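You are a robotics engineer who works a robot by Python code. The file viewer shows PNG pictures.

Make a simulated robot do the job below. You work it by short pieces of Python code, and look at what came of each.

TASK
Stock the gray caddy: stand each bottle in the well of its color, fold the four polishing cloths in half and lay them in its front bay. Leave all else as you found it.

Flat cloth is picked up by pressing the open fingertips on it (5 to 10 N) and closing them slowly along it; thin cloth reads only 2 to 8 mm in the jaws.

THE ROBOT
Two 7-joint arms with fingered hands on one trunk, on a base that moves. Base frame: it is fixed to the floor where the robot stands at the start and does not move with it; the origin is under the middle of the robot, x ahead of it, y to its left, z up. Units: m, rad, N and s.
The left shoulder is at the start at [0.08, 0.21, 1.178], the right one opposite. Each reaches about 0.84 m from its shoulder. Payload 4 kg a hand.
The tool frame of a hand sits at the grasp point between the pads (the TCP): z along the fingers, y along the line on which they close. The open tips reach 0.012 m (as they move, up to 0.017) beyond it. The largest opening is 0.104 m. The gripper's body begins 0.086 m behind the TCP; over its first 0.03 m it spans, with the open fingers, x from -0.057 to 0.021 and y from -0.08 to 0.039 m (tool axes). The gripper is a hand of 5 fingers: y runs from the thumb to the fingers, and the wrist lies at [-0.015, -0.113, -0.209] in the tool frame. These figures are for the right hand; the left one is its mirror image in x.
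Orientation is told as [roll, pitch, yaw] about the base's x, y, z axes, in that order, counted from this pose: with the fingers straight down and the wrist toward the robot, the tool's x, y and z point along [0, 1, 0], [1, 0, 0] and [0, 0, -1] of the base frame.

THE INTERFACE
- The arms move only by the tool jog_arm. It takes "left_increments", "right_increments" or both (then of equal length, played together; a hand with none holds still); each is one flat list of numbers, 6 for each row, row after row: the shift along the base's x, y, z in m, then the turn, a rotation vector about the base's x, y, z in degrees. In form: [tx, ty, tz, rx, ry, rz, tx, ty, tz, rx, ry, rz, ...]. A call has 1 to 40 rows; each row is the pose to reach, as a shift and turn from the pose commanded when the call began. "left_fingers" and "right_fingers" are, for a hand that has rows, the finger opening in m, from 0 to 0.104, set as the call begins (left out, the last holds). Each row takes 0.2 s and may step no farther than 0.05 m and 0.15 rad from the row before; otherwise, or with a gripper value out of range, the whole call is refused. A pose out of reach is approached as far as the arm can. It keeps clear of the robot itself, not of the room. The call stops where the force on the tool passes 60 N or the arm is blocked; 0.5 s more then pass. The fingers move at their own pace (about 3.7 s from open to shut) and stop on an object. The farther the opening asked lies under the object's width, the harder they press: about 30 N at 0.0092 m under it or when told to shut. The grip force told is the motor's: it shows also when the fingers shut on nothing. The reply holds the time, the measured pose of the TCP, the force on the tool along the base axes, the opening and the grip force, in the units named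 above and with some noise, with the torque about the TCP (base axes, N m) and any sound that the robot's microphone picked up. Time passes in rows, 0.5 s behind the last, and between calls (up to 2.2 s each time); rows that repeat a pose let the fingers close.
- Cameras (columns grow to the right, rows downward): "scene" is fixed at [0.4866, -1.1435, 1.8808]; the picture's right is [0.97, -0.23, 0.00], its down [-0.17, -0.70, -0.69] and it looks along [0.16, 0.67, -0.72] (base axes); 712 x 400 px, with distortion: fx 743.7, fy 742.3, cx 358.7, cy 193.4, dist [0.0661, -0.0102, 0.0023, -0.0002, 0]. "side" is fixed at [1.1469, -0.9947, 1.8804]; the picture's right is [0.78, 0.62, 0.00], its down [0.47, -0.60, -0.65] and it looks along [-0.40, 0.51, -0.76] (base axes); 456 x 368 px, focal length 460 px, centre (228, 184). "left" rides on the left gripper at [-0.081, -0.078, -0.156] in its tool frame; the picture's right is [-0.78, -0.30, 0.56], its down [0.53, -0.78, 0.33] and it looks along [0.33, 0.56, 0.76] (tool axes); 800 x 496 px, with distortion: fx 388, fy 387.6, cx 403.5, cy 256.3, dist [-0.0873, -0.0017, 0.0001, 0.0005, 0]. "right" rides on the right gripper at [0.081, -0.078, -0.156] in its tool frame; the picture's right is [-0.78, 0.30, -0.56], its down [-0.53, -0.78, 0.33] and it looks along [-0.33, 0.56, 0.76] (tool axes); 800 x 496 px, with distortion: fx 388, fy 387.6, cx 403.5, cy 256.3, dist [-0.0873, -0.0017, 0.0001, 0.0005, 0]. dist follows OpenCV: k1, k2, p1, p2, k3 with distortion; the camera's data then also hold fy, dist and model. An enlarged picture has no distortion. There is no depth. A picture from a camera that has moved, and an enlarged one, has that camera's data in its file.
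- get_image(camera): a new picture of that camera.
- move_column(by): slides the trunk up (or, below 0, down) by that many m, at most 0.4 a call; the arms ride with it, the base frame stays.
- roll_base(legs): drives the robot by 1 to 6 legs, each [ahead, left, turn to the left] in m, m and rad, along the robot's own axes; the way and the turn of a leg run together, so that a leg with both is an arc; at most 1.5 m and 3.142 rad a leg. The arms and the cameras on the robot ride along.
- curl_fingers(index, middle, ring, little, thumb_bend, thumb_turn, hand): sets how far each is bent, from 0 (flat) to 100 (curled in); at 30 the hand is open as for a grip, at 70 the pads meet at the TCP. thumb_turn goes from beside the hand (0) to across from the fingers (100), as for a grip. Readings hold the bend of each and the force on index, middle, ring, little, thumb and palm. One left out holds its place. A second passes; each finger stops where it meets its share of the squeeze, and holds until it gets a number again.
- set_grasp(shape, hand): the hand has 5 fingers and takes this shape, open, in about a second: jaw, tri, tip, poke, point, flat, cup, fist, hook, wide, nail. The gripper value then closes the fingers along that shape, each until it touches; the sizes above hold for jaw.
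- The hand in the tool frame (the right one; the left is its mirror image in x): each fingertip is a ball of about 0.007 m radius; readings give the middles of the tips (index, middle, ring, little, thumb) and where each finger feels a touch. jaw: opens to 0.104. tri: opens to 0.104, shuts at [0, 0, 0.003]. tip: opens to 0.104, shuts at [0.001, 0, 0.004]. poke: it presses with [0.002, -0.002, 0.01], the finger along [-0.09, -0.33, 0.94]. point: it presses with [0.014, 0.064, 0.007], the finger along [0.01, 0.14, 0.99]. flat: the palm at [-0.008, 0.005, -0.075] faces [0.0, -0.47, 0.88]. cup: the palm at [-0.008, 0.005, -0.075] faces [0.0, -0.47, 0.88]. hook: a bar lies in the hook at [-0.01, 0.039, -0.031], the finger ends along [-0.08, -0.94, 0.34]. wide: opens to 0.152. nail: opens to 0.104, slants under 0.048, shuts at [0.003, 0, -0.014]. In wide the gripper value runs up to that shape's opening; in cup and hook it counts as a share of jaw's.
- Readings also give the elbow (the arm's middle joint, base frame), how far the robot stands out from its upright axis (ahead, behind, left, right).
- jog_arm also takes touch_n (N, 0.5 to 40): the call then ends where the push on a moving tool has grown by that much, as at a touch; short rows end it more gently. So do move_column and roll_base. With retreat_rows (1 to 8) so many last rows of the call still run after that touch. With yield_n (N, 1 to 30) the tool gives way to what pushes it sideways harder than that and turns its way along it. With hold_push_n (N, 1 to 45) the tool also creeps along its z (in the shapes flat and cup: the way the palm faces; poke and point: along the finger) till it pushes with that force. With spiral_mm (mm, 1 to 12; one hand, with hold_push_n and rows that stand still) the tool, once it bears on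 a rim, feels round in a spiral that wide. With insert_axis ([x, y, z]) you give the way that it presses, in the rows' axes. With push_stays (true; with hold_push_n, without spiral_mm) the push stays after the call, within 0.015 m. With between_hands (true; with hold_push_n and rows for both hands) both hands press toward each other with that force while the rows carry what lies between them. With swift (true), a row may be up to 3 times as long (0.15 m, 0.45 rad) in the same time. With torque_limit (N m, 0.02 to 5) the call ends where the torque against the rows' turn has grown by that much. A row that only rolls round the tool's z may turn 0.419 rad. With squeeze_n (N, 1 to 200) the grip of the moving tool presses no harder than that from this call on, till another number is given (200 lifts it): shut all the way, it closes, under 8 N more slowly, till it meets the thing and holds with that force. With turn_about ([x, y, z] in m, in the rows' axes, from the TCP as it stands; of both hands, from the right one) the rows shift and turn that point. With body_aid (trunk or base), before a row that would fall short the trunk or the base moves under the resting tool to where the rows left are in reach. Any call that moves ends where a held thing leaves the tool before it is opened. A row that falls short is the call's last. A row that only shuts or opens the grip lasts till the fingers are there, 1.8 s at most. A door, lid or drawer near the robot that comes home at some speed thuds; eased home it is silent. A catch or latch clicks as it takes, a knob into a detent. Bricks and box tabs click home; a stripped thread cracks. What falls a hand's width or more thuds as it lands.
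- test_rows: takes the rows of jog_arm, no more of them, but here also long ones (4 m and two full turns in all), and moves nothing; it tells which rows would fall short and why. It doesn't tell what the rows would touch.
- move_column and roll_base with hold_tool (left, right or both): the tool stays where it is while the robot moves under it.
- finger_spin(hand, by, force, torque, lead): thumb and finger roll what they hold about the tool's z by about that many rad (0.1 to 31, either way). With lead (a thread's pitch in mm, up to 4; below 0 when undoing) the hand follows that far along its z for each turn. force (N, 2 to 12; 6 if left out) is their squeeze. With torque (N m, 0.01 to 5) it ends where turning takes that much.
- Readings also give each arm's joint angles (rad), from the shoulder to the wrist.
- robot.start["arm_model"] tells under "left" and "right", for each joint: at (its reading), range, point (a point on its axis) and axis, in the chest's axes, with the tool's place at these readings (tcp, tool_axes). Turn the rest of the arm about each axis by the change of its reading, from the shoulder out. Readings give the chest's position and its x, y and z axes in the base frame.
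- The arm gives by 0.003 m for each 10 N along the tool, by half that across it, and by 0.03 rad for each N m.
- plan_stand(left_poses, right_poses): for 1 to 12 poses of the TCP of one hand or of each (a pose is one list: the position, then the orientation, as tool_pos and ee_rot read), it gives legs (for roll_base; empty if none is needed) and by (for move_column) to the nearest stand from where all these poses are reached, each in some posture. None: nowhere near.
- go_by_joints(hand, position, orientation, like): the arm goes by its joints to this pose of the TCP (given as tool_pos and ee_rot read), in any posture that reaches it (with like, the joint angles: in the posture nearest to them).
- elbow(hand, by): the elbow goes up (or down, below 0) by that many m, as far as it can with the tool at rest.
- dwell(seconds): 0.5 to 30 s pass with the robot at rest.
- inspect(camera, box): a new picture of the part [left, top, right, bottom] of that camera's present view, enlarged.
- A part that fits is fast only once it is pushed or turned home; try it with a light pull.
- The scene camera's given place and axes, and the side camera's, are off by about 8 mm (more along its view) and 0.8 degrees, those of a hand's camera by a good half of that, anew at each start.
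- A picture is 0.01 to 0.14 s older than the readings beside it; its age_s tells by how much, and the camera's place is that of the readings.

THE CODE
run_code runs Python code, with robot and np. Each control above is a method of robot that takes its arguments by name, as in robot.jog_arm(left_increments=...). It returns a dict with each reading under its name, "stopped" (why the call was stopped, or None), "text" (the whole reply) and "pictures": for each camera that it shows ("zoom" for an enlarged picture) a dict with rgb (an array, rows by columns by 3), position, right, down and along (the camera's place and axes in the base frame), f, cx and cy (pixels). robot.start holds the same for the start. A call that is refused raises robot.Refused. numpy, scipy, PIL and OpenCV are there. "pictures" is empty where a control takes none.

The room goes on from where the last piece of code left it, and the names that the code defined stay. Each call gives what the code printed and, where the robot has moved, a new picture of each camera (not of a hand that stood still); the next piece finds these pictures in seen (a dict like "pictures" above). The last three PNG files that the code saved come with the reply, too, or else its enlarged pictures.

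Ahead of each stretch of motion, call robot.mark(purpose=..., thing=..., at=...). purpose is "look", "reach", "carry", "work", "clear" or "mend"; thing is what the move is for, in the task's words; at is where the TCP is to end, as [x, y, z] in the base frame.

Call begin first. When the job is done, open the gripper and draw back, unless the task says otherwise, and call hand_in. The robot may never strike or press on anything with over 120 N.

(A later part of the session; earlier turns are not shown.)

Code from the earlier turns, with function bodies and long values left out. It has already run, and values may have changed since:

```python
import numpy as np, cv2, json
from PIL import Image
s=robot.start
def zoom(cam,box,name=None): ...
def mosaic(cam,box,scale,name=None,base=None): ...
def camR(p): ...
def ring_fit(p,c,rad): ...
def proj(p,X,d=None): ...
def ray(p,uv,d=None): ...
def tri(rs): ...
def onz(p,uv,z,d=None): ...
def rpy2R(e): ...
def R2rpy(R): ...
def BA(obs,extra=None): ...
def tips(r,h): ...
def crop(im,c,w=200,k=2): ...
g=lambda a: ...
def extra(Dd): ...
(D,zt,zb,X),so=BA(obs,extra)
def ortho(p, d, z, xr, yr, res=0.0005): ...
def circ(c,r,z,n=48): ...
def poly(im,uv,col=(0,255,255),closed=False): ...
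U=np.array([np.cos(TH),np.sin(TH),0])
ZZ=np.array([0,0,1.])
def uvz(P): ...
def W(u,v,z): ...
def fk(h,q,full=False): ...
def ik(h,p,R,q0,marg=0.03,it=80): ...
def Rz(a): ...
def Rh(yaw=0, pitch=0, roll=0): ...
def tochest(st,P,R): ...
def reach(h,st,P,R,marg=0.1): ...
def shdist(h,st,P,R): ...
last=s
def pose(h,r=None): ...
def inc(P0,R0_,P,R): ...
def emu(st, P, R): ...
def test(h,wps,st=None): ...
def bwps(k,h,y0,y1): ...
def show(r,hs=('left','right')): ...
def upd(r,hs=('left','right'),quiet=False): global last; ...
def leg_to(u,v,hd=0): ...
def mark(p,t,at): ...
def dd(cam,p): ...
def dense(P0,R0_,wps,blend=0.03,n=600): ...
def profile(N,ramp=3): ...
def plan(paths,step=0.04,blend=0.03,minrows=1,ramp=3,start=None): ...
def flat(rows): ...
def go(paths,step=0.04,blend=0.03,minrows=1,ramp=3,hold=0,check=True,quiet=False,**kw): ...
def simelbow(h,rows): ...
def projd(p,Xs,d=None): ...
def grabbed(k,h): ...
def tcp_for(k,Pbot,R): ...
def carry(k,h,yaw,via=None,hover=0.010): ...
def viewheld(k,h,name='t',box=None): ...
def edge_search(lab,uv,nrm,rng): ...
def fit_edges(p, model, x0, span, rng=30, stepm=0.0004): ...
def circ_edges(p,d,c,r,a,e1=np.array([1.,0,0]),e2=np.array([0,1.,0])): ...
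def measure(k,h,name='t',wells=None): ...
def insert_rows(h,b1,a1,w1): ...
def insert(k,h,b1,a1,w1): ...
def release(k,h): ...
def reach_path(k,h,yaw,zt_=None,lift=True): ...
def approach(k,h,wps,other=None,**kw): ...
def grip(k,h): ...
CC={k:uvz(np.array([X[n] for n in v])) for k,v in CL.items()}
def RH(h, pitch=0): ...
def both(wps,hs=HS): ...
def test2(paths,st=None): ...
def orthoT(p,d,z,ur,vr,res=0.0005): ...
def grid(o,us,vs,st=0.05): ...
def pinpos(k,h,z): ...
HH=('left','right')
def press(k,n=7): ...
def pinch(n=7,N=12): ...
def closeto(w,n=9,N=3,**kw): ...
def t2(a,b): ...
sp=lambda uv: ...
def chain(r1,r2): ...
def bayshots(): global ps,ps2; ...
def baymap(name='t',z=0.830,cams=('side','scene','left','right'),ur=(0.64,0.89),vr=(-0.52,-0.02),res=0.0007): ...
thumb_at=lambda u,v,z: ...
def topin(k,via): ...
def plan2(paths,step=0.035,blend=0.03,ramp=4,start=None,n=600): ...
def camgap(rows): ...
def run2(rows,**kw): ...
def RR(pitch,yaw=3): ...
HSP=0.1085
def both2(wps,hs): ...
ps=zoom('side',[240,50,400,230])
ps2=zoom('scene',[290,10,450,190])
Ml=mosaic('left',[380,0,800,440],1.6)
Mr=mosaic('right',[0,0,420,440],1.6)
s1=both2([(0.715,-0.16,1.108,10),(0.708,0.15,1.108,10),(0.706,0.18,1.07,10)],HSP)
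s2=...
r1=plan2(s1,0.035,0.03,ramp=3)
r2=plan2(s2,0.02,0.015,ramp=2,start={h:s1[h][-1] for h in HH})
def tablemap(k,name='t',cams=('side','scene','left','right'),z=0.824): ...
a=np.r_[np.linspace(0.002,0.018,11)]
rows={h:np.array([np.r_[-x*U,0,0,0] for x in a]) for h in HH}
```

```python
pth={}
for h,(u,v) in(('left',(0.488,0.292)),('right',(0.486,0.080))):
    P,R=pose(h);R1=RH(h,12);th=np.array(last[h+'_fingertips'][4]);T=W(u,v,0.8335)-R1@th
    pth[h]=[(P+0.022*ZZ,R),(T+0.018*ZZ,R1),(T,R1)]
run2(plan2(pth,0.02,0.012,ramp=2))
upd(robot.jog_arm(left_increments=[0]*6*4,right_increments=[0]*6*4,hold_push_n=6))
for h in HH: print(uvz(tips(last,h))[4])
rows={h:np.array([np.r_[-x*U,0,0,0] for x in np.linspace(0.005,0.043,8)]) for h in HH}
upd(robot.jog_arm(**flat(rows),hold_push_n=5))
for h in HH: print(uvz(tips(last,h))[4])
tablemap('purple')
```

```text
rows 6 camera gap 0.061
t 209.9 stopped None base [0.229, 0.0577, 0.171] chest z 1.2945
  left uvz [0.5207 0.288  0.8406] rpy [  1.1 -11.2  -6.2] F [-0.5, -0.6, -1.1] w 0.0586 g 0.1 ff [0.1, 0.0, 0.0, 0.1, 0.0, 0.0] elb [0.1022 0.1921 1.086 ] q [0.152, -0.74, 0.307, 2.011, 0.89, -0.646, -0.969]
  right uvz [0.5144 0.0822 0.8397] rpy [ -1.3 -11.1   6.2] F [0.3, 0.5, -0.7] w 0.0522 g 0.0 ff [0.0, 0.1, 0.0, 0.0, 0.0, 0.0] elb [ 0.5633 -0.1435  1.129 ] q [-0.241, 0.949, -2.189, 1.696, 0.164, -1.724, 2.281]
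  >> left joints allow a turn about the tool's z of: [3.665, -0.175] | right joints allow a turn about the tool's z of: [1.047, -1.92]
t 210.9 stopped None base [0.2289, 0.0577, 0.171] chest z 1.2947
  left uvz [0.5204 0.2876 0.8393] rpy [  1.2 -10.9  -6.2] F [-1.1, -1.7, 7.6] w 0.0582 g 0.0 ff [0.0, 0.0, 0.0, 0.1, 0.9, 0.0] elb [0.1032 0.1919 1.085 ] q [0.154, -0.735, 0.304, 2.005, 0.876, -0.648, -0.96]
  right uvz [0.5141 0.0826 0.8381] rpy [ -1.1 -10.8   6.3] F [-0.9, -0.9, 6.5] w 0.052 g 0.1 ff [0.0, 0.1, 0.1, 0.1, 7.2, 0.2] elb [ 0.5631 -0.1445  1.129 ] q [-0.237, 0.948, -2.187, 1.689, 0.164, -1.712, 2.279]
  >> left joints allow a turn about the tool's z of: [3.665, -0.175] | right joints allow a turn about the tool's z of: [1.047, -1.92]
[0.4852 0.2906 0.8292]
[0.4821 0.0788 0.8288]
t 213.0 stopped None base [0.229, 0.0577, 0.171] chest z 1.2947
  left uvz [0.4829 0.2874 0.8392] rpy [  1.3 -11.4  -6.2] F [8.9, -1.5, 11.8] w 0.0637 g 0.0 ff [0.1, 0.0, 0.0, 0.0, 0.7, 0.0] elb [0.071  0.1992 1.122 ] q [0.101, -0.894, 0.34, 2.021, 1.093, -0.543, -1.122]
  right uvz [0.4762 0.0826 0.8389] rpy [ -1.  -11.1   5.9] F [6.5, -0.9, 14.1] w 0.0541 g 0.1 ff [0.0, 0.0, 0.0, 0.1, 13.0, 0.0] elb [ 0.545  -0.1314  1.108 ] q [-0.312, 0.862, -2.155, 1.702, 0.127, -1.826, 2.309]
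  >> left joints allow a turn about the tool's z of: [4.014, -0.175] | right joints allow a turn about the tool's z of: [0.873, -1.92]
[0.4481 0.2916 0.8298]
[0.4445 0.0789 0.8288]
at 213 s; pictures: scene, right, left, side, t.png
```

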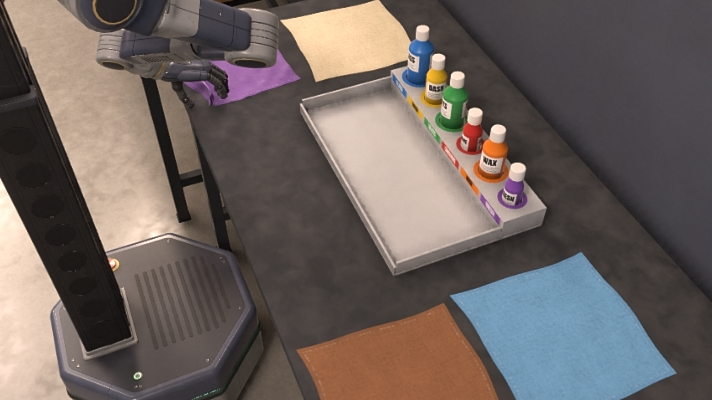

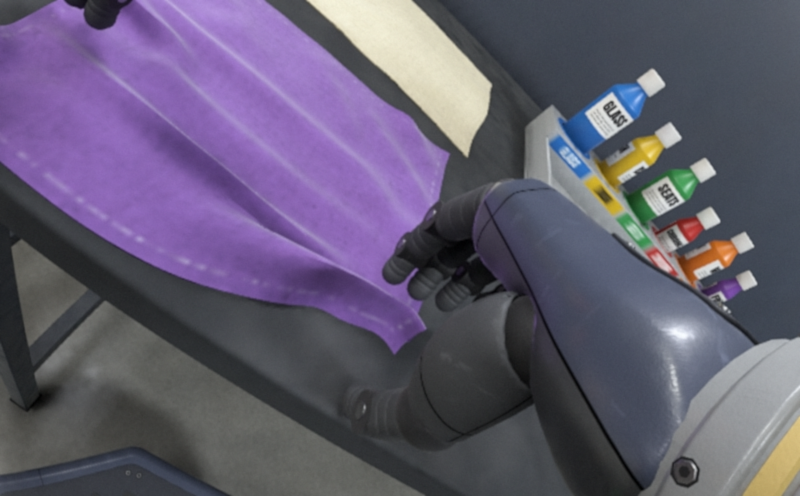

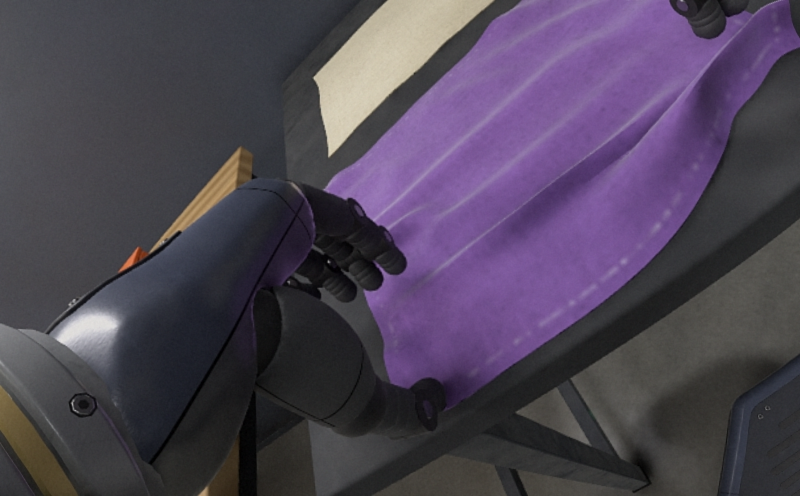

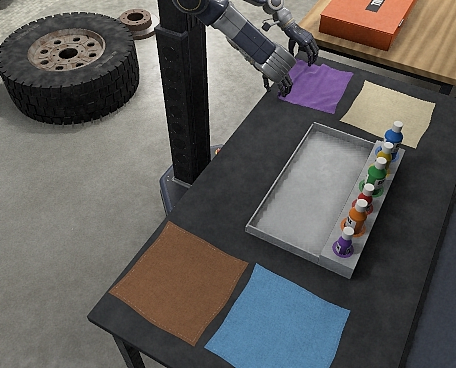

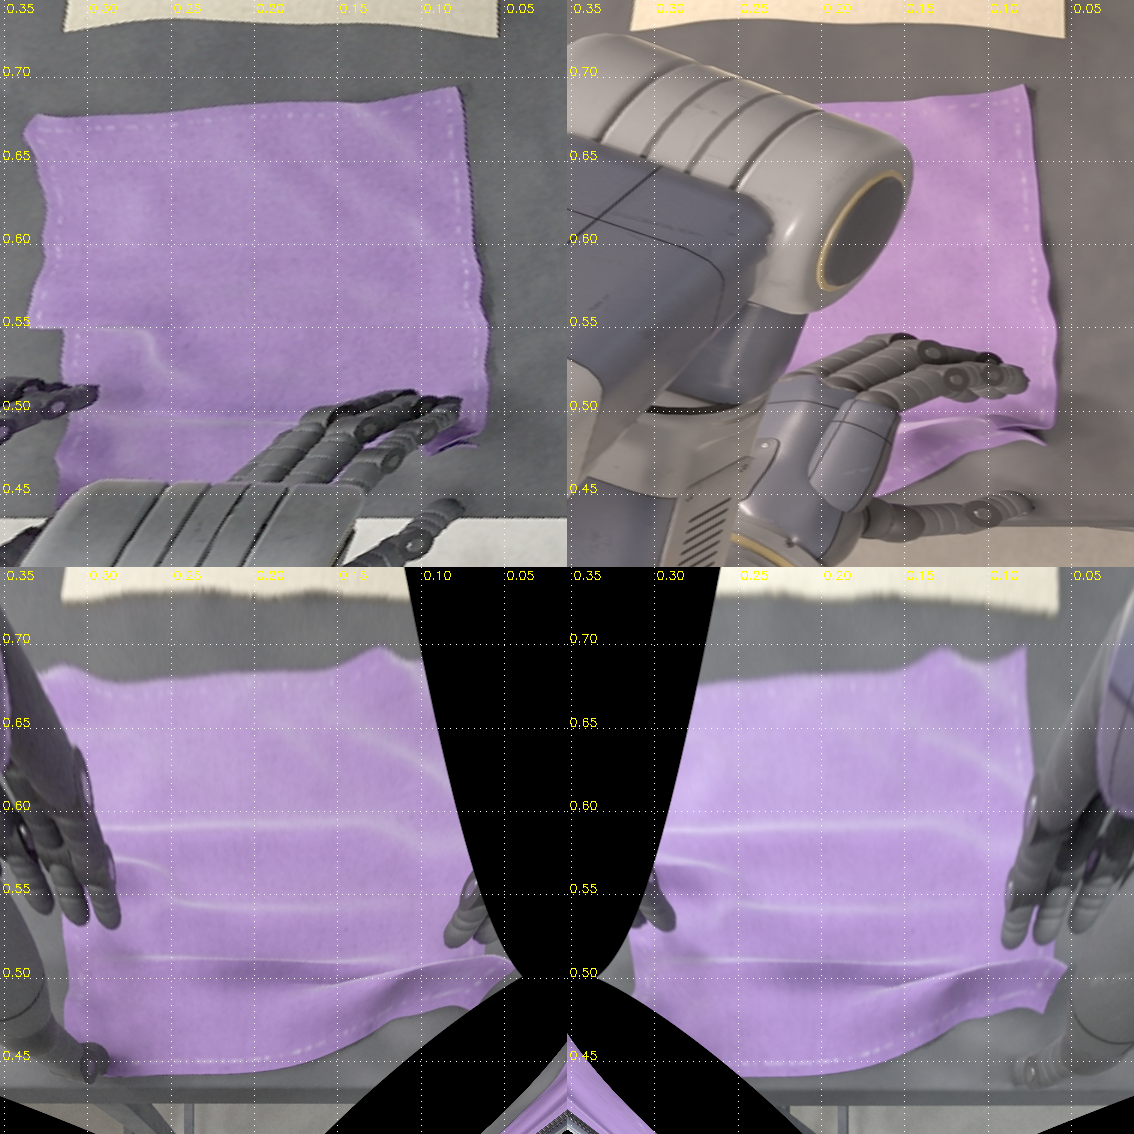

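```python
pth={}
P,R=pose('left');pth['left']=[(P+0.026*ZZ,R),(W(0.559,0.296,0.868),RH('left')),(W(0.559,0.296,0.858),RH('left'))]
P,R=pose('right');R1=RH('right',12);th=np.array(last['right_fingertips'][4]);T=W(0.469,0.122,0.833)-R1@th
pth['right']=[(P+0.022*ZZ,R),(T+0.02*ZZ,R1),(T+0.003*ZZ,R1)]
run2(plan2(pth,0.02,0.012,ramp=2),left_fingers=0.045)
upd(robot.jog_arm(right_increments=[0]*6*4,hold_push_n=4),('right',))
print(uvz(tips(last,'right'))[4])
d=uvz(tips(last,'right'))[4][0]-0.441
upd(robot.jog_arm(**flat({'right':np.array([np.r_[-x*U,0,0,0] for x in np.linspace(d/6,d,6)])}),hold_push_n=3),('right',))
print(uvz(tips(last,'right'))[4])
tablemap('purple')
```

```text
rows 7 camera gap 0.059
t 214.9 stopped None base [0.229, 0.0577, 0.171] chest z 1.2937
  left uvz [0.5548 0.2966 0.8525] rpy [-0.1  0.3 -6. ] F [0.2, -2.0, -0.6] w 0.0429 g 0.1 ff [0.0, 0.0, 0.0, 0.0, 0.0, 0.0] elb [0.1683 0.2056 1.033 ] q [0.129, -0.454, 0.312, 2.04, 0.483, -1.056, -0.604]
  right uvz [0.4965 0.1261 0.8414] rpy [ -1.5 -12.    6.3] F [1.2, -1.2, 0.5] w 0.0526 g 0.1 ff [0.2, 0.1, 0.1, 0.0, 0.0, 0.1] elb [ 0.5416 -0.1085  1.112 ] q [-0.412, 0.89, -2.021, 1.573, 0.166, -1.77, 2.22]
  >> left joints allow a turn about the tool's z of: [1.222, -0.698] | right joints allow a turn about the tool's z of: [1.047, -1.92]
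t 215.9 stopped None base [0.229, 0.0577, 0.171] chest z 1.2938
  right uvz [0.4972 0.126  0.839 ] rpy [ -1.4 -11.9   6.2] F [0.7, -2.1, 4.3] w 0.0522 g 0.0 ff [0.0, 0.1, 0.0, 0.0, 3.9, 0.1] elb [ 0.5414 -0.1095  1.111 ] q [-0.408, 0.887, -2.025, 1.567, 0.162, -1.761, 2.22]
  >> right joints allow a turn about the tool's z of: [1.047, -1.92]
[0.4658 0.1221 0.8284]
t 217.6 stopped None base [0.229, 0.0577, 0.171] chest z 1.2938
  right uvz [0.4762 0.1266 0.839 ] rpy [ -1.3 -12.    6.2] F [5.2, -0.9, 8.7] w 0.0517 g 0.1 ff [0.1, 0.0, 0.0, 0.0, 8.3, 0.0] elb [ 0.5306 -0.1017  1.101 ] q [-0.459, 0.846, -2.0, 1.567, 0.145, -1.815, 2.241]
  >> right joints allow a turn about the tool's z of: [1.047, -1.92]
[0.4455 0.1231 0.8299]
at 218 s; pictures: scene, right, left, side, t.png
```

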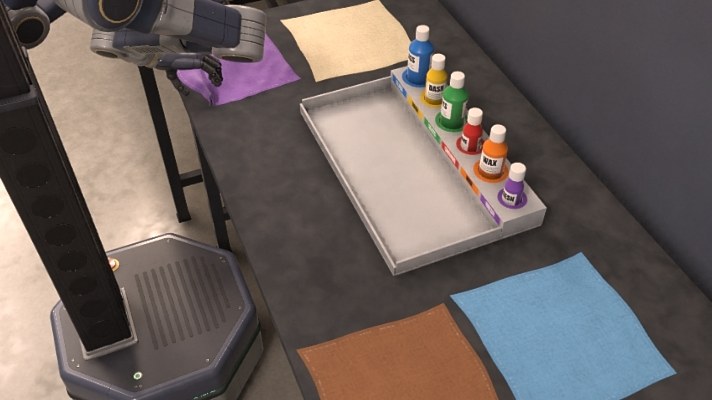

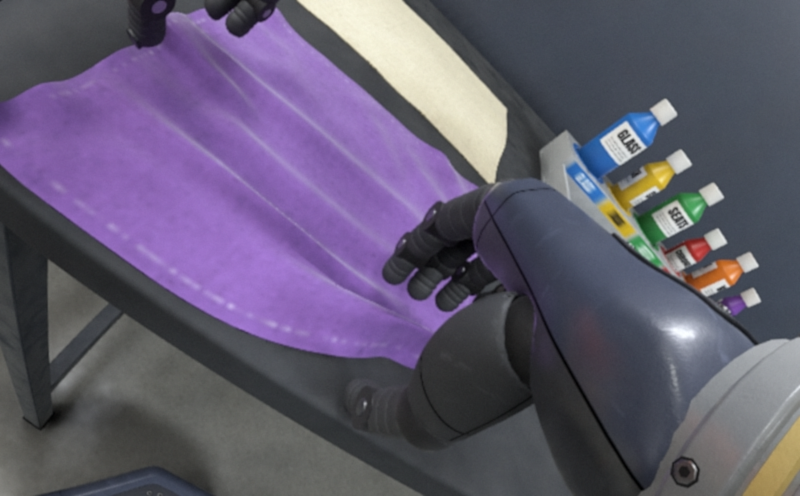

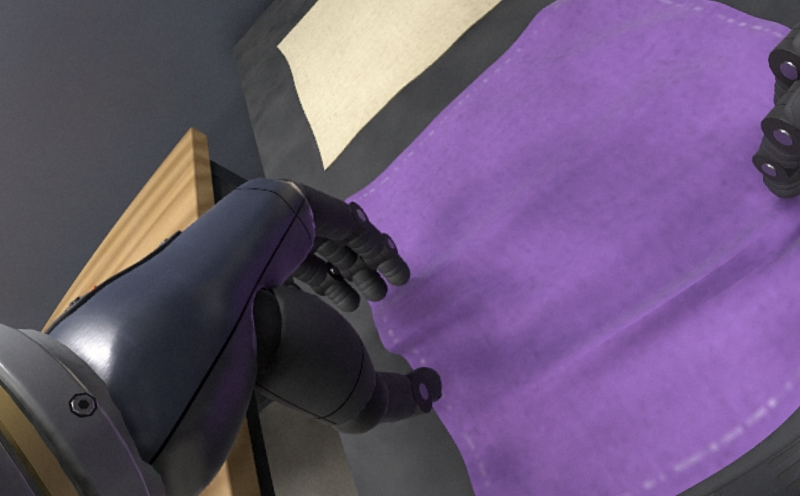

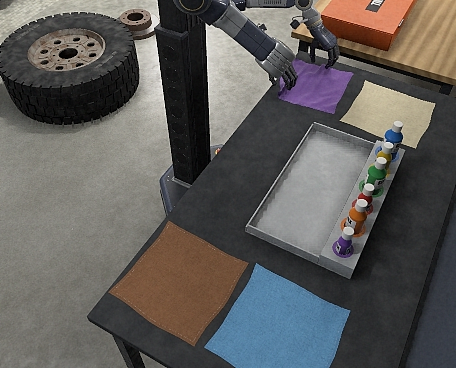

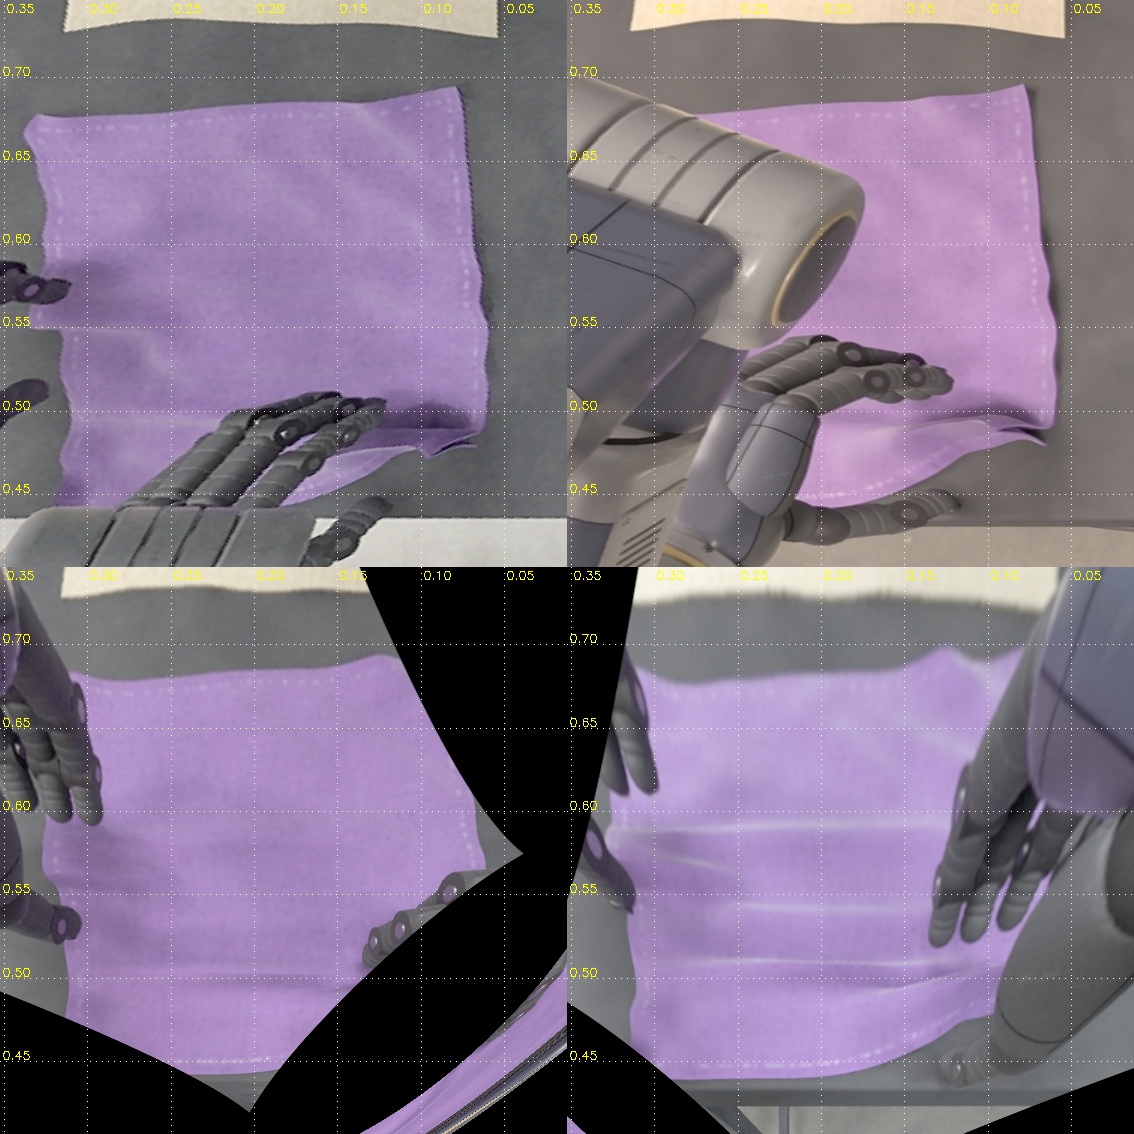

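```python
P,R=pose('right');th=np.array([0,-0.0335,0.003]);T=W(0.483,0.124,0.8335)-R@th
go({'right':[(P+0.022*ZZ,R),(T+0.024*ZZ,R),(T+0.001*ZZ,R)]},step=0.02,blend=0.012,ramp=2)
upd(robot.jog_arm(right_increments=[0]*6*4,hold_push_n=4),('right',))
t=uvz(tips(last,'right'))[4];print(t)
if last['right_finger forces'][4]<2:
    d=t[0]-0.443
    upd(robot.jog_arm(**flat({'right':np.array([np.r_[-x*U,0,0,0] for x in np.linspace(d/7,d,7)])}),hold_push_n=3),('right',))
    print(uvz(tips(last,'right'))[4])
tablemap('purple')
```

```text
t 219.0 stopped None base [0.2289, 0.0577, 0.171] chest z 1.2939
  right uvz [0.5123 0.126  0.8414] rpy [ -1.5 -12.    6.3] F [-0.1, -0.7, 0.6] w 0.0526 g 0.1 ff [0.1, 0.0, 0.0, 0.0, 0.0, 0.1] elb [ 0.5462 -0.1174  1.114 ] q [-0.37, 0.899, -2.021, 1.566, 0.154, -1.735, 2.187]
  >> right joints allow a turn about the tool's z of: [1.222, -1.92]
t 220.0 stopped None base [0.229, 0.0577, 0.171] chest z 1.294
  right uvz [0.5125 0.1267 0.8398] rpy [ -1.4 -11.8   6.3] F [-1.1, -0.8, 4.5] w 0.0526 g 0.0 ff [0.0, 0.0, 0.0, 0.1, 0.0, 0.0] elb [ 0.5461 -0.1184  1.113 ] q [-0.368, 0.895, -2.021, 1.56, 0.152, -1.726, 2.187]
  >> right joints allow a turn about the tool's z of: [1.222, -1.92]
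[0.4799 0.1224 0.8302]
t 221.9 stopped None base [0.229, 0.0577, 0.171] chest z 1.294
  right uvz [0.4793 0.1268 0.8384] rpy [ -1.4 -12.1   6.2] F [7.5, -0.2, 7.5] w 0.0514 g 0.0 ff [0.1, 0.0, 0.0, 0.0, 0.1, 0.1] elb [ 0.5299 -0.1056  1.098 ] q [-0.445, 0.834, -1.99, 1.562, 0.122, -1.81, 2.218]
  >> right joints allow a turn about the tool's z of: [1.047, -1.92]
[0.4508 0.1232 0.8298]
at 222 s; pictures: scene, right, side, t.png
```

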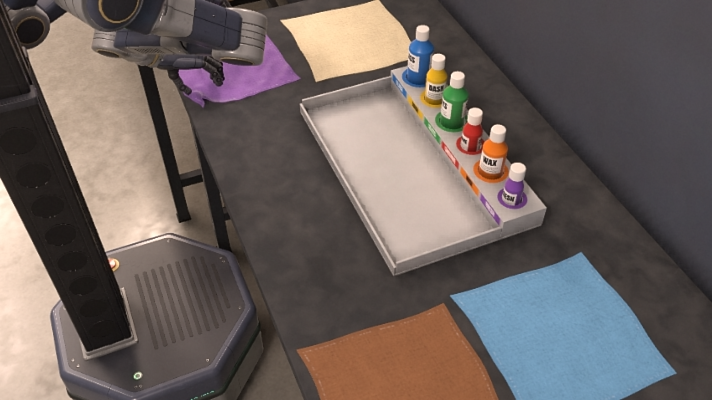

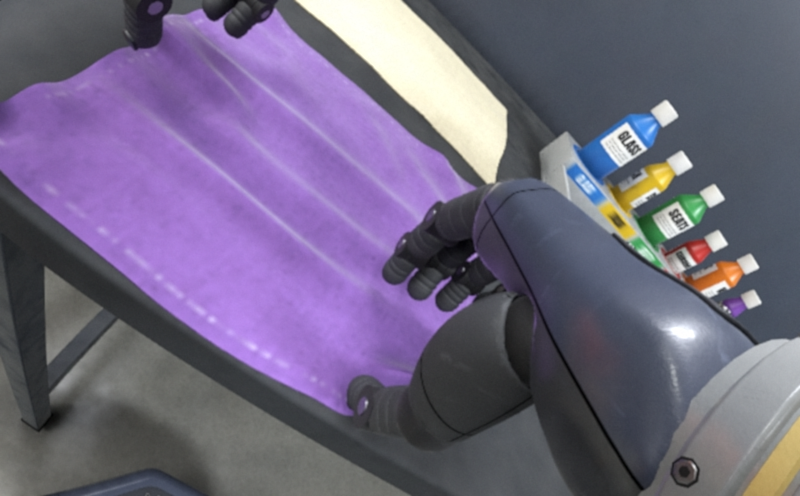

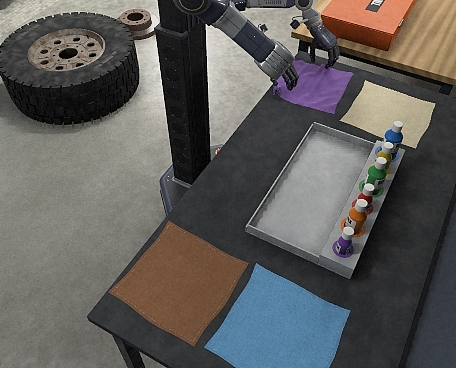

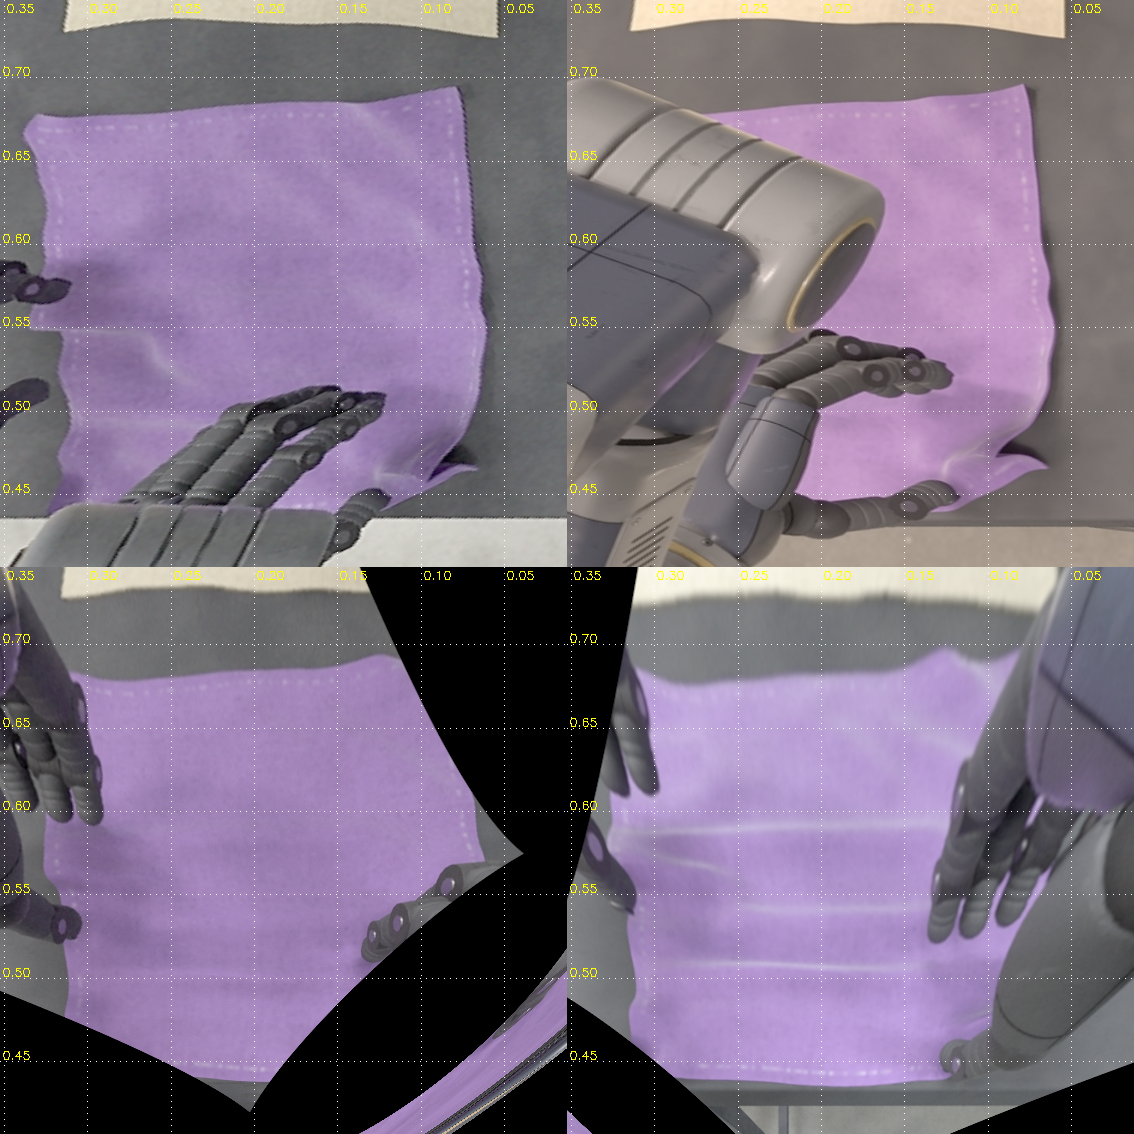

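```python
pth={}
P,R=pose('left');pth['left']=[(W(0.557,0.295,0.851),RH('left')),(W(0.559,0.293,0.848),RH('left')),(W(0.559,0.293,0.837),RH('left'))]
P,R=pose('right');pth['right']=[(P+0.025*ZZ,R),(W(0.566,0.086,0.862),RH('right')),(W(0.568,0.086,0.839),RH('right'))]
run2(plan2(pth,0.025,0.015,ramp=2),right_fingers=0.044)
def press2(TL_,TR_,n=9):
    rows={}
    for h,T in(('left',TL_),('right',TR_)):
        P,R=pose(h);a=np.array(inc(P,R,T,RH(h)));a[2]=max(a[2],-0.004);rows[h]=np.array([a*0.6]+[a]*6)
    upd(robot.jog_arm(**flat(rows),hold_push_n=n))
    for h in HH: print(uvz(tips(last,h))[[0,1,4]].ravel())
press2(W(0.559,0.293,0.835),W(0.568,0.086,0.835))
closeto(0.0,n=9,N=4,squeeze_n=25)
def pinchshots():
    pl=zoom('left',[300,220,560,400]);pr=zoom('right',[260,240,520,420])
    Image.fromarray(np.vstack([g(pl['rgb']),g(pr['rgb'])])).save('t2.png')
pinchshots();tablemap('purple')
```

```text
rows 7 camera gap 0.058
t 224.5 stopped None base [0.229, 0.0577, 0.171] chest z 1.2944
  left uvz [0.5597 0.293  0.8379] rpy [-0.1  0.2 -6. ] F [-1.2, -1.6, 0.6] w 0.0429 g 0.1 ff [0.0, 0.0, 0.1, 0.1, 0.1, 0.0] elb [0.1696 0.2074 1.033 ] q [0.124, -0.449, 0.29, 1.99, 0.471, -1.004, -0.602]
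  right uvz [0.565  0.0853 0.8358] rpy [-0.1 -0.1  6.3] F [-0.3, 0.1, 0.0] w 0.0418 g 0.0 ff [0.0, 0.0, 0.1, 0.0, 0.0, 0.0] elb [ 0.573  -0.2018  1.139 ] q [-0.014, 0.993, -2.068, 1.66, 0.276, -1.445, 1.998]
  >> left joints allow a turn about the tool's z of: [1.396, -0.524] | right joints allow a turn about the tool's z of: [1.745, -6.283]
t 226.4 stopped None base [0.229, 0.0577, 0.171] chest z 1.2945
  left uvz [0.5591 0.2929 0.8323] rpy [ 0.  -0.3 -5.9] F [-1.4, -1.4, 9.0] w 0.0461 g 0.1 ff [0.1, 0.1, 0.1, 0.0, 0.0, 0.0] elb [0.1676 0.2077 1.033 ] q [0.122, -0.454, 0.288, 1.967, 0.482, -0.969, -0.614]
  right uvz [0.5674 0.0859 0.8324] rpy [ 0.1 -0.2  6. ] F [-2.0, -0.6, 9.6] w 0.0427 g 0.1 ff [0.1, 0.0, 0.1, 0.0, 0.0, 0.0] elb [ 0.572  -0.2016  1.137 ] q [-0.014, 0.984, -2.065, 1.639, 0.272, -1.431, 1.995]
  >> left joints allow a turn about the tool's z of: [1.396, -0.524] | right joints allow a turn about the tool's z of: [1.745, -6.283]
[0.587  0.2835 0.8281 0.5902 0.3006 0.8277 0.5301 0.2959 0.8292]
[0.5943 0.0949 0.8287 0.5977 0.0782 0.828  0.5383 0.0825 0.8293]
t 229.3 stopped None base [0.2289, 0.0577, 0.171] chest z 1.2946
  left uvz [0.5601 0.2909 0.8321] rpy [-0.3 -0.9 -5.9] F [-0.4, -4.3, 11.8] w 0.0032 g 25.0 ff [0.0, 0.0, 0.0, 0.0, 0.0, 0.1] elb [0.1665 0.2069 1.034 ] q [0.122, -0.459, 0.288, 1.963, 0.496, -0.956, -0.62]
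  right uvz [0.5696 0.0859 0.8319] rpy [ 0.2 -0.4  5.8] F [3.1, -1.4, 9.3] w 0.0006 g 25.3 ff [0.0, 0.0, 0.0, 0.0, 0.0, 0.0] elb [ 0.571  -0.2015  1.136 ] q [-0.014, 0.983, -2.063, 1.632, 0.267, -1.429, 1.997]
  >> left joints allow a turn about the tool's z of: [1.396, -0.524] | right joints allow a turn about the tool's z of: [1.745, -6.283]
[0.76, -2.12, 8.92] [0.07, -0.3, 0.08] [[-0.0067, 0.0034, 0.0039], [0.0112, 0.0076, 0.0025], [0.0275, 0.0019, -0.0004], [0.0425, 0.0033, -0.012], [0.0024, -0.0066, -0.0002]]
[3.71, -1.36, 10.07] [0.14, 0.28, 0.02] [[0.0059, 0.0036, 0.0042], [-0.0109, 0.0062, 0.002], [-0.0278, 0.0003, 0.0008], [-0.0418, 0.0018, -0.0134], [-0.0014, -0.0058, 0.0014]]
at 230 s; pictures: scene, right, left, side, t2.png, t.png
```

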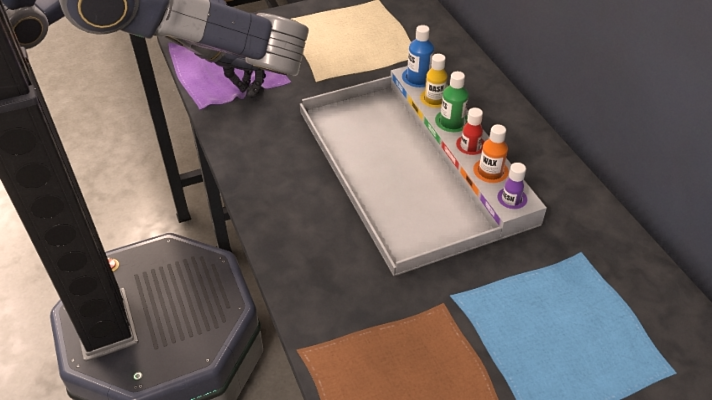

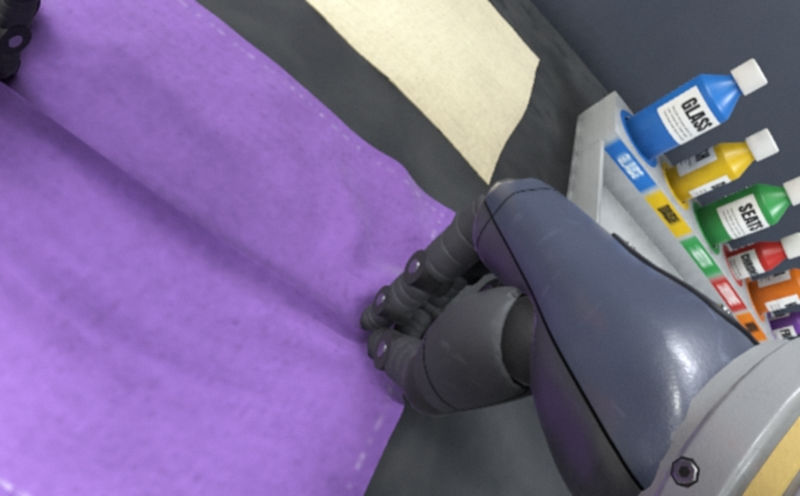

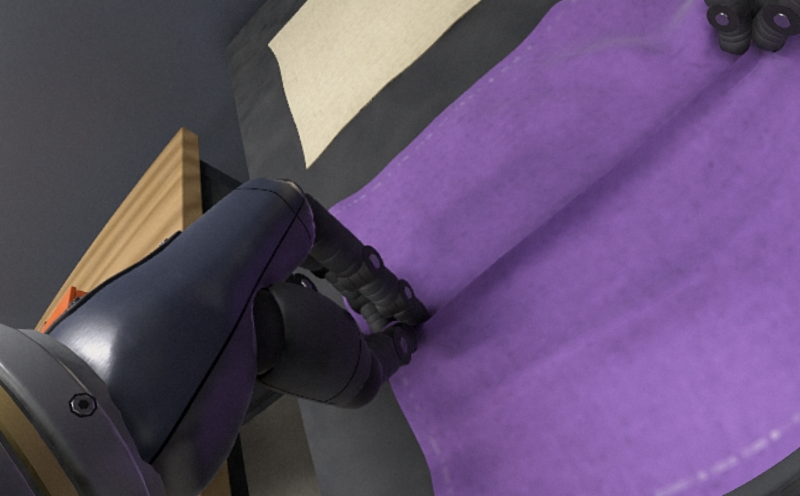

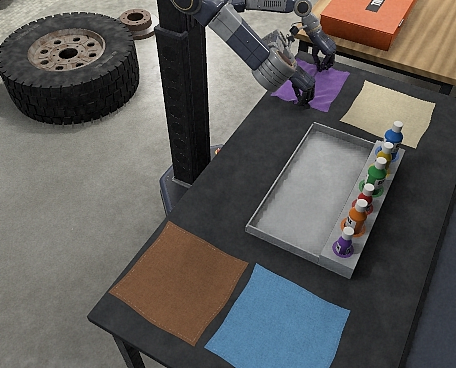

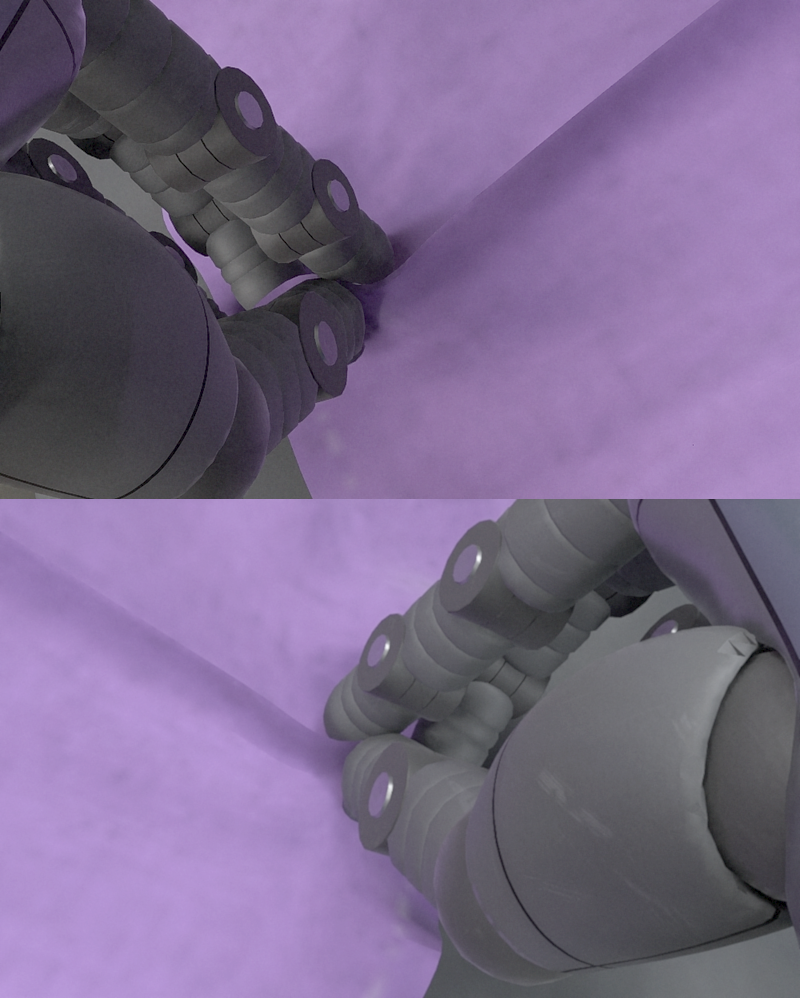

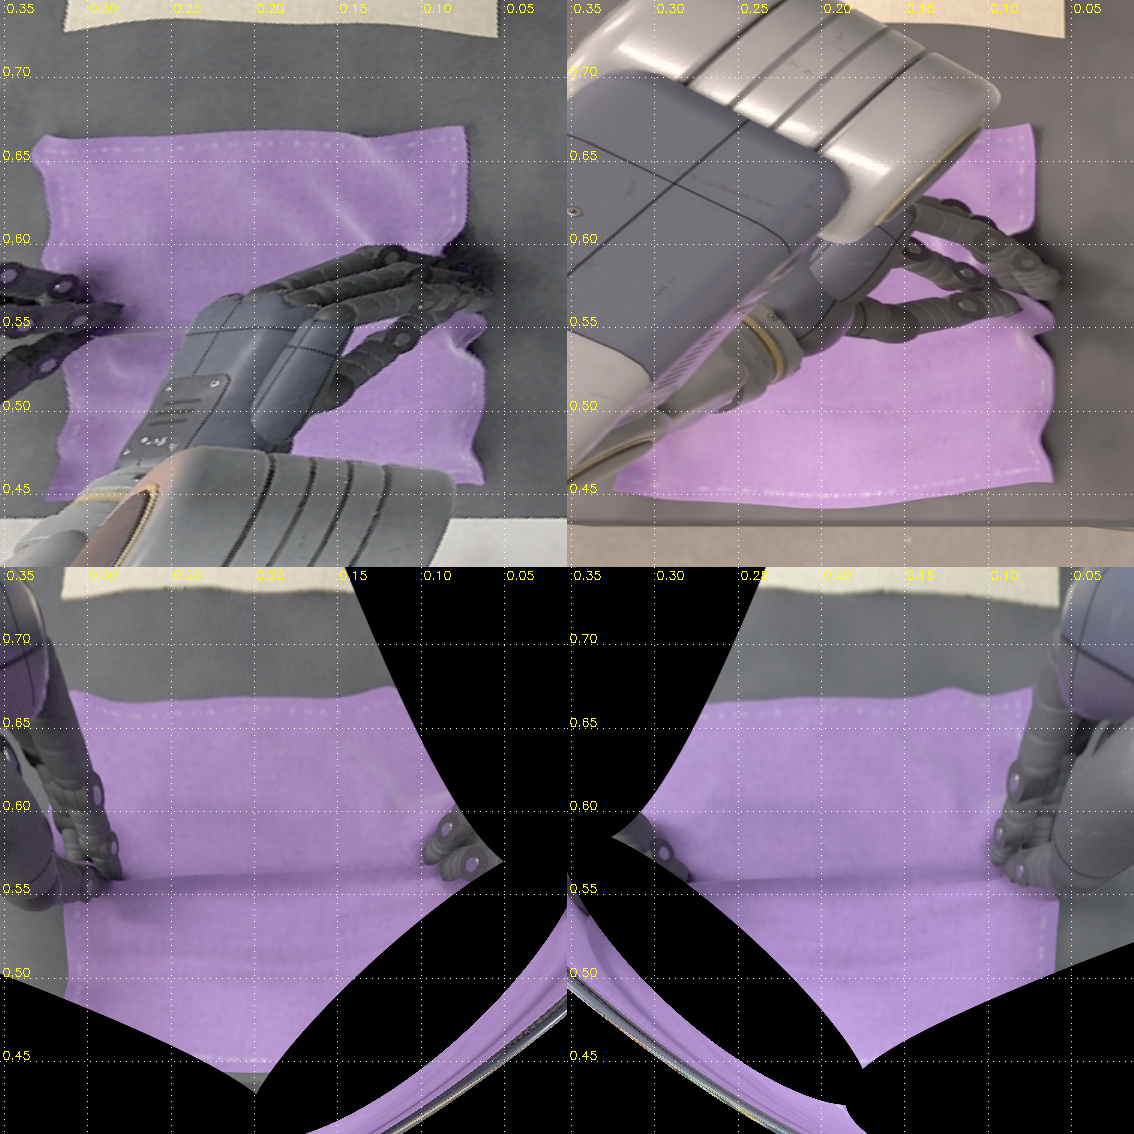

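```python
def lift2(u1,z1,pt=0,hs=None):
    pth={}
    for h in HH:
        P,R=pose(h);q=uvz(P);pth[h]=[(P+0.045*ZZ,R),(W((q[0]+u1)/2,q[1],(0.88+z1)/2),RH(h,pt/2)),(W(u1,q[1],z1),RH(h,pt))]
    return run2(plan2(pth,0.018,0.03,ramp=3))
mark('work','purple polishing cloth',W(0.60,0.086,0.99))
lift2(0.60,1.0,0)
ps=zoom('side',[240,20,380,130]);Image.fromarray(g(ps['rgb'])).resize((912,736)).save('t3.png')
```

```text
rows 12 camera gap 0.06
t 232.5 stopped None base [0.229, 0.0577, 0.171] chest z 1.294
  left uvz [0.5988 0.2931 0.993 ] rpy [ 0.2  0.7 -5.9] F [1.9, -3.6, -2.2] w 0.0002 g 24.8 ff [0.1, 0.0, 0.1, 0.0, 0.1, 0.1] elb [0.2946 0.2225 0.994 ] q [0.099, -0.007, 0.358, 2.285, 0.325, -1.712, -0.426]
  right uvz [0.5985 0.0863 0.9955] rpy [-0.1  0.5  5.9] F [-1.1, 2.0, -2.6] w 0.0 g 24.7 ff [0.1, 0.0, 0.0, 0.1, 0.0, 0.0] elb [ 0.6028 -0.2178  1.206 ] q [0.038, 1.264, -1.707, 1.913, 0.613, -1.689, 1.766]
  >> left joints allow a turn about the tool's z of: [0.524, -1.222] | right joints allow a turn about the tool's z of: [1.396, -1.222]
at 233 s; pictures: scene, right, left, side, t3.png
```

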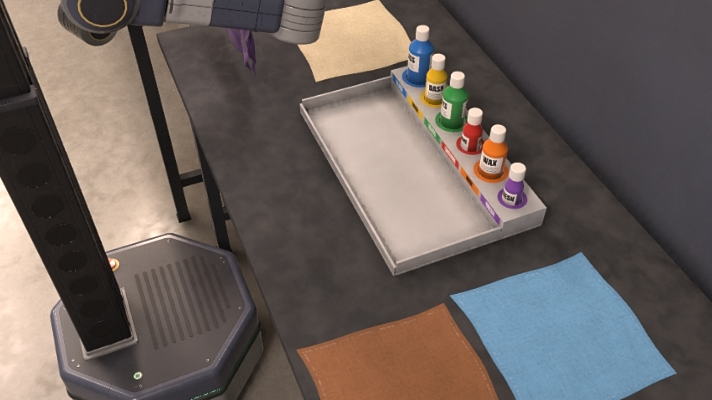

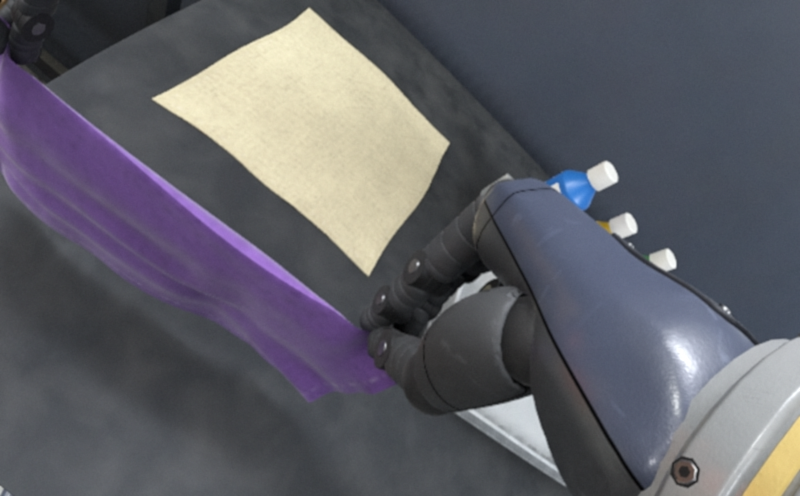

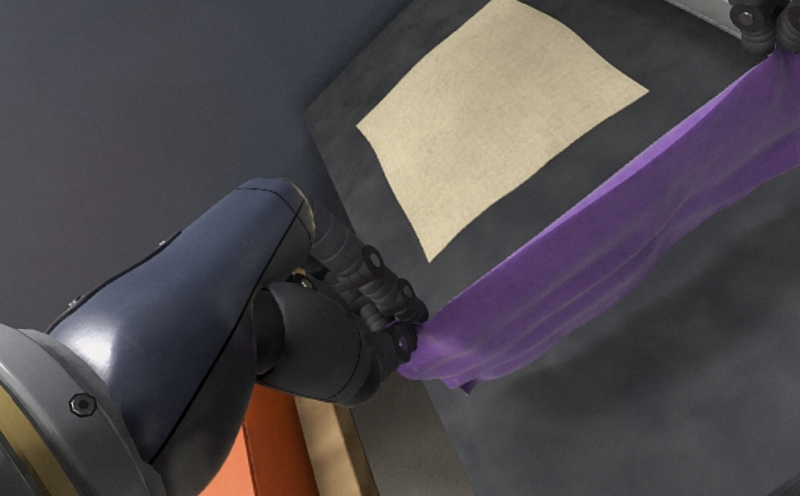

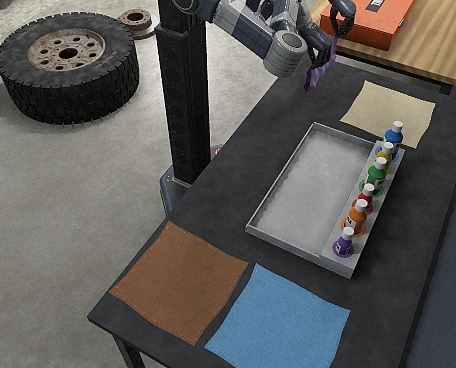

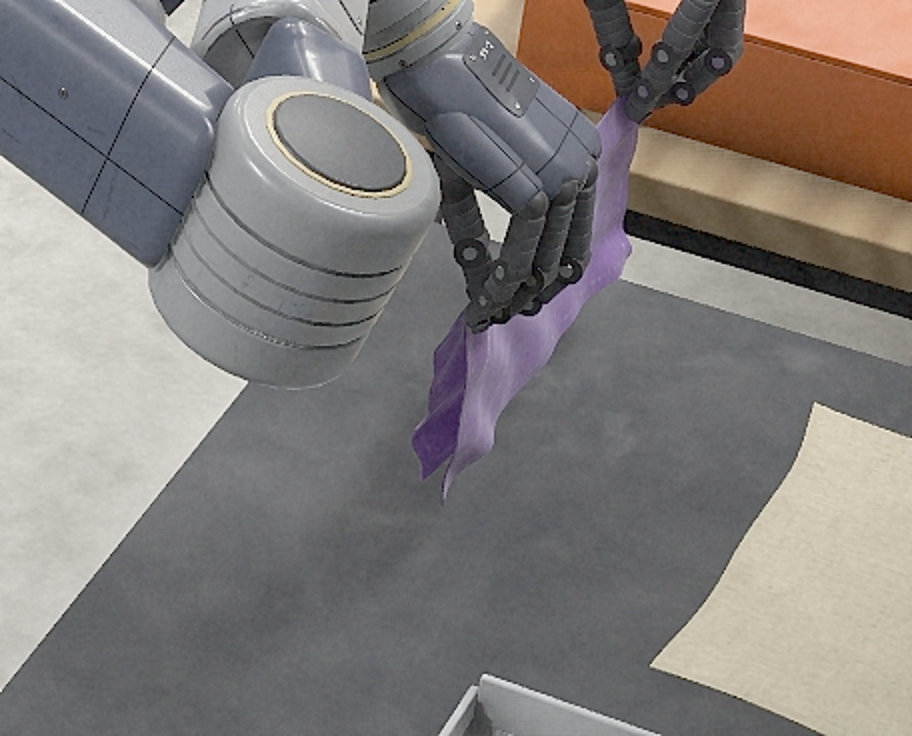

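```python
def lay(k,VC,via,hs,zf=0.841,uf=0.803,dz=0.0):
    mark('carry',k+' polishing cloth',W(uf,VC-hs,zf))
    s1=both2(via+[(uf-0.118,VC,0.975+dz,0)],hs)
    s2=both2([(uf-0.114,VC,0.946+dz,0),(uf-0.082,VC,0.930+dz,0),(uf-0.044,VC,0.902+dz,0),(uf-0.012,VC,0.868+dz,0),(uf,VC,zf,0)],hs)
    r1=plan2(s1,0.032,0.04,ramp=4);r2=plan2(s2,0.015,0.02,ramp=2,start={h:s1[h][-1] for h in HH})
    return run2(chain(r1,r2))
lay('purple',-0.203,[(0.615,0.15,1.008,0),(0.68,-0.16,1.008,0)],0.1025)
baymap()
```

```text
rows 30 camera gap 0.06
t 240.0 stopped None base [0.229, 0.0577, 0.171] chest z 1.294
  left uvz [ 0.8027 -0.1007  0.8405] rpy [ 0.1  0.  -5.9] F [0.0, -1.8, 0.2] w 0.0 g 24.5 ff [0.1, 0.1, 0.0, 0.0, 0.1, 0.0] elb [0.4684 0.1324 1.056 ] q [-0.6, 0.721, -0.206, 0.778, -0.311, -0.991, 0.791]
  right uvz [ 0.8036 -0.3057  0.8408] rpy [0.1 0.1 6.3] F [0.7, 0.2, 0.8] w 0.0 g 25.4 ff [0.0, 0.0, 0.0, 0.0, 0.0, 0.0] elb [ 0.4665 -0.4388  1.222 ] q [0.977, 1.293, -2.129, 1.227, 1.023, -0.361, 0.623]
  >> left joints allow a turn about the tool's z of: [1.396, -0.698] | right joints allow a turn about the tool's z of: [2.269, 0.0]
at 240 s; pictures: scene, right, left, side, t.png
```

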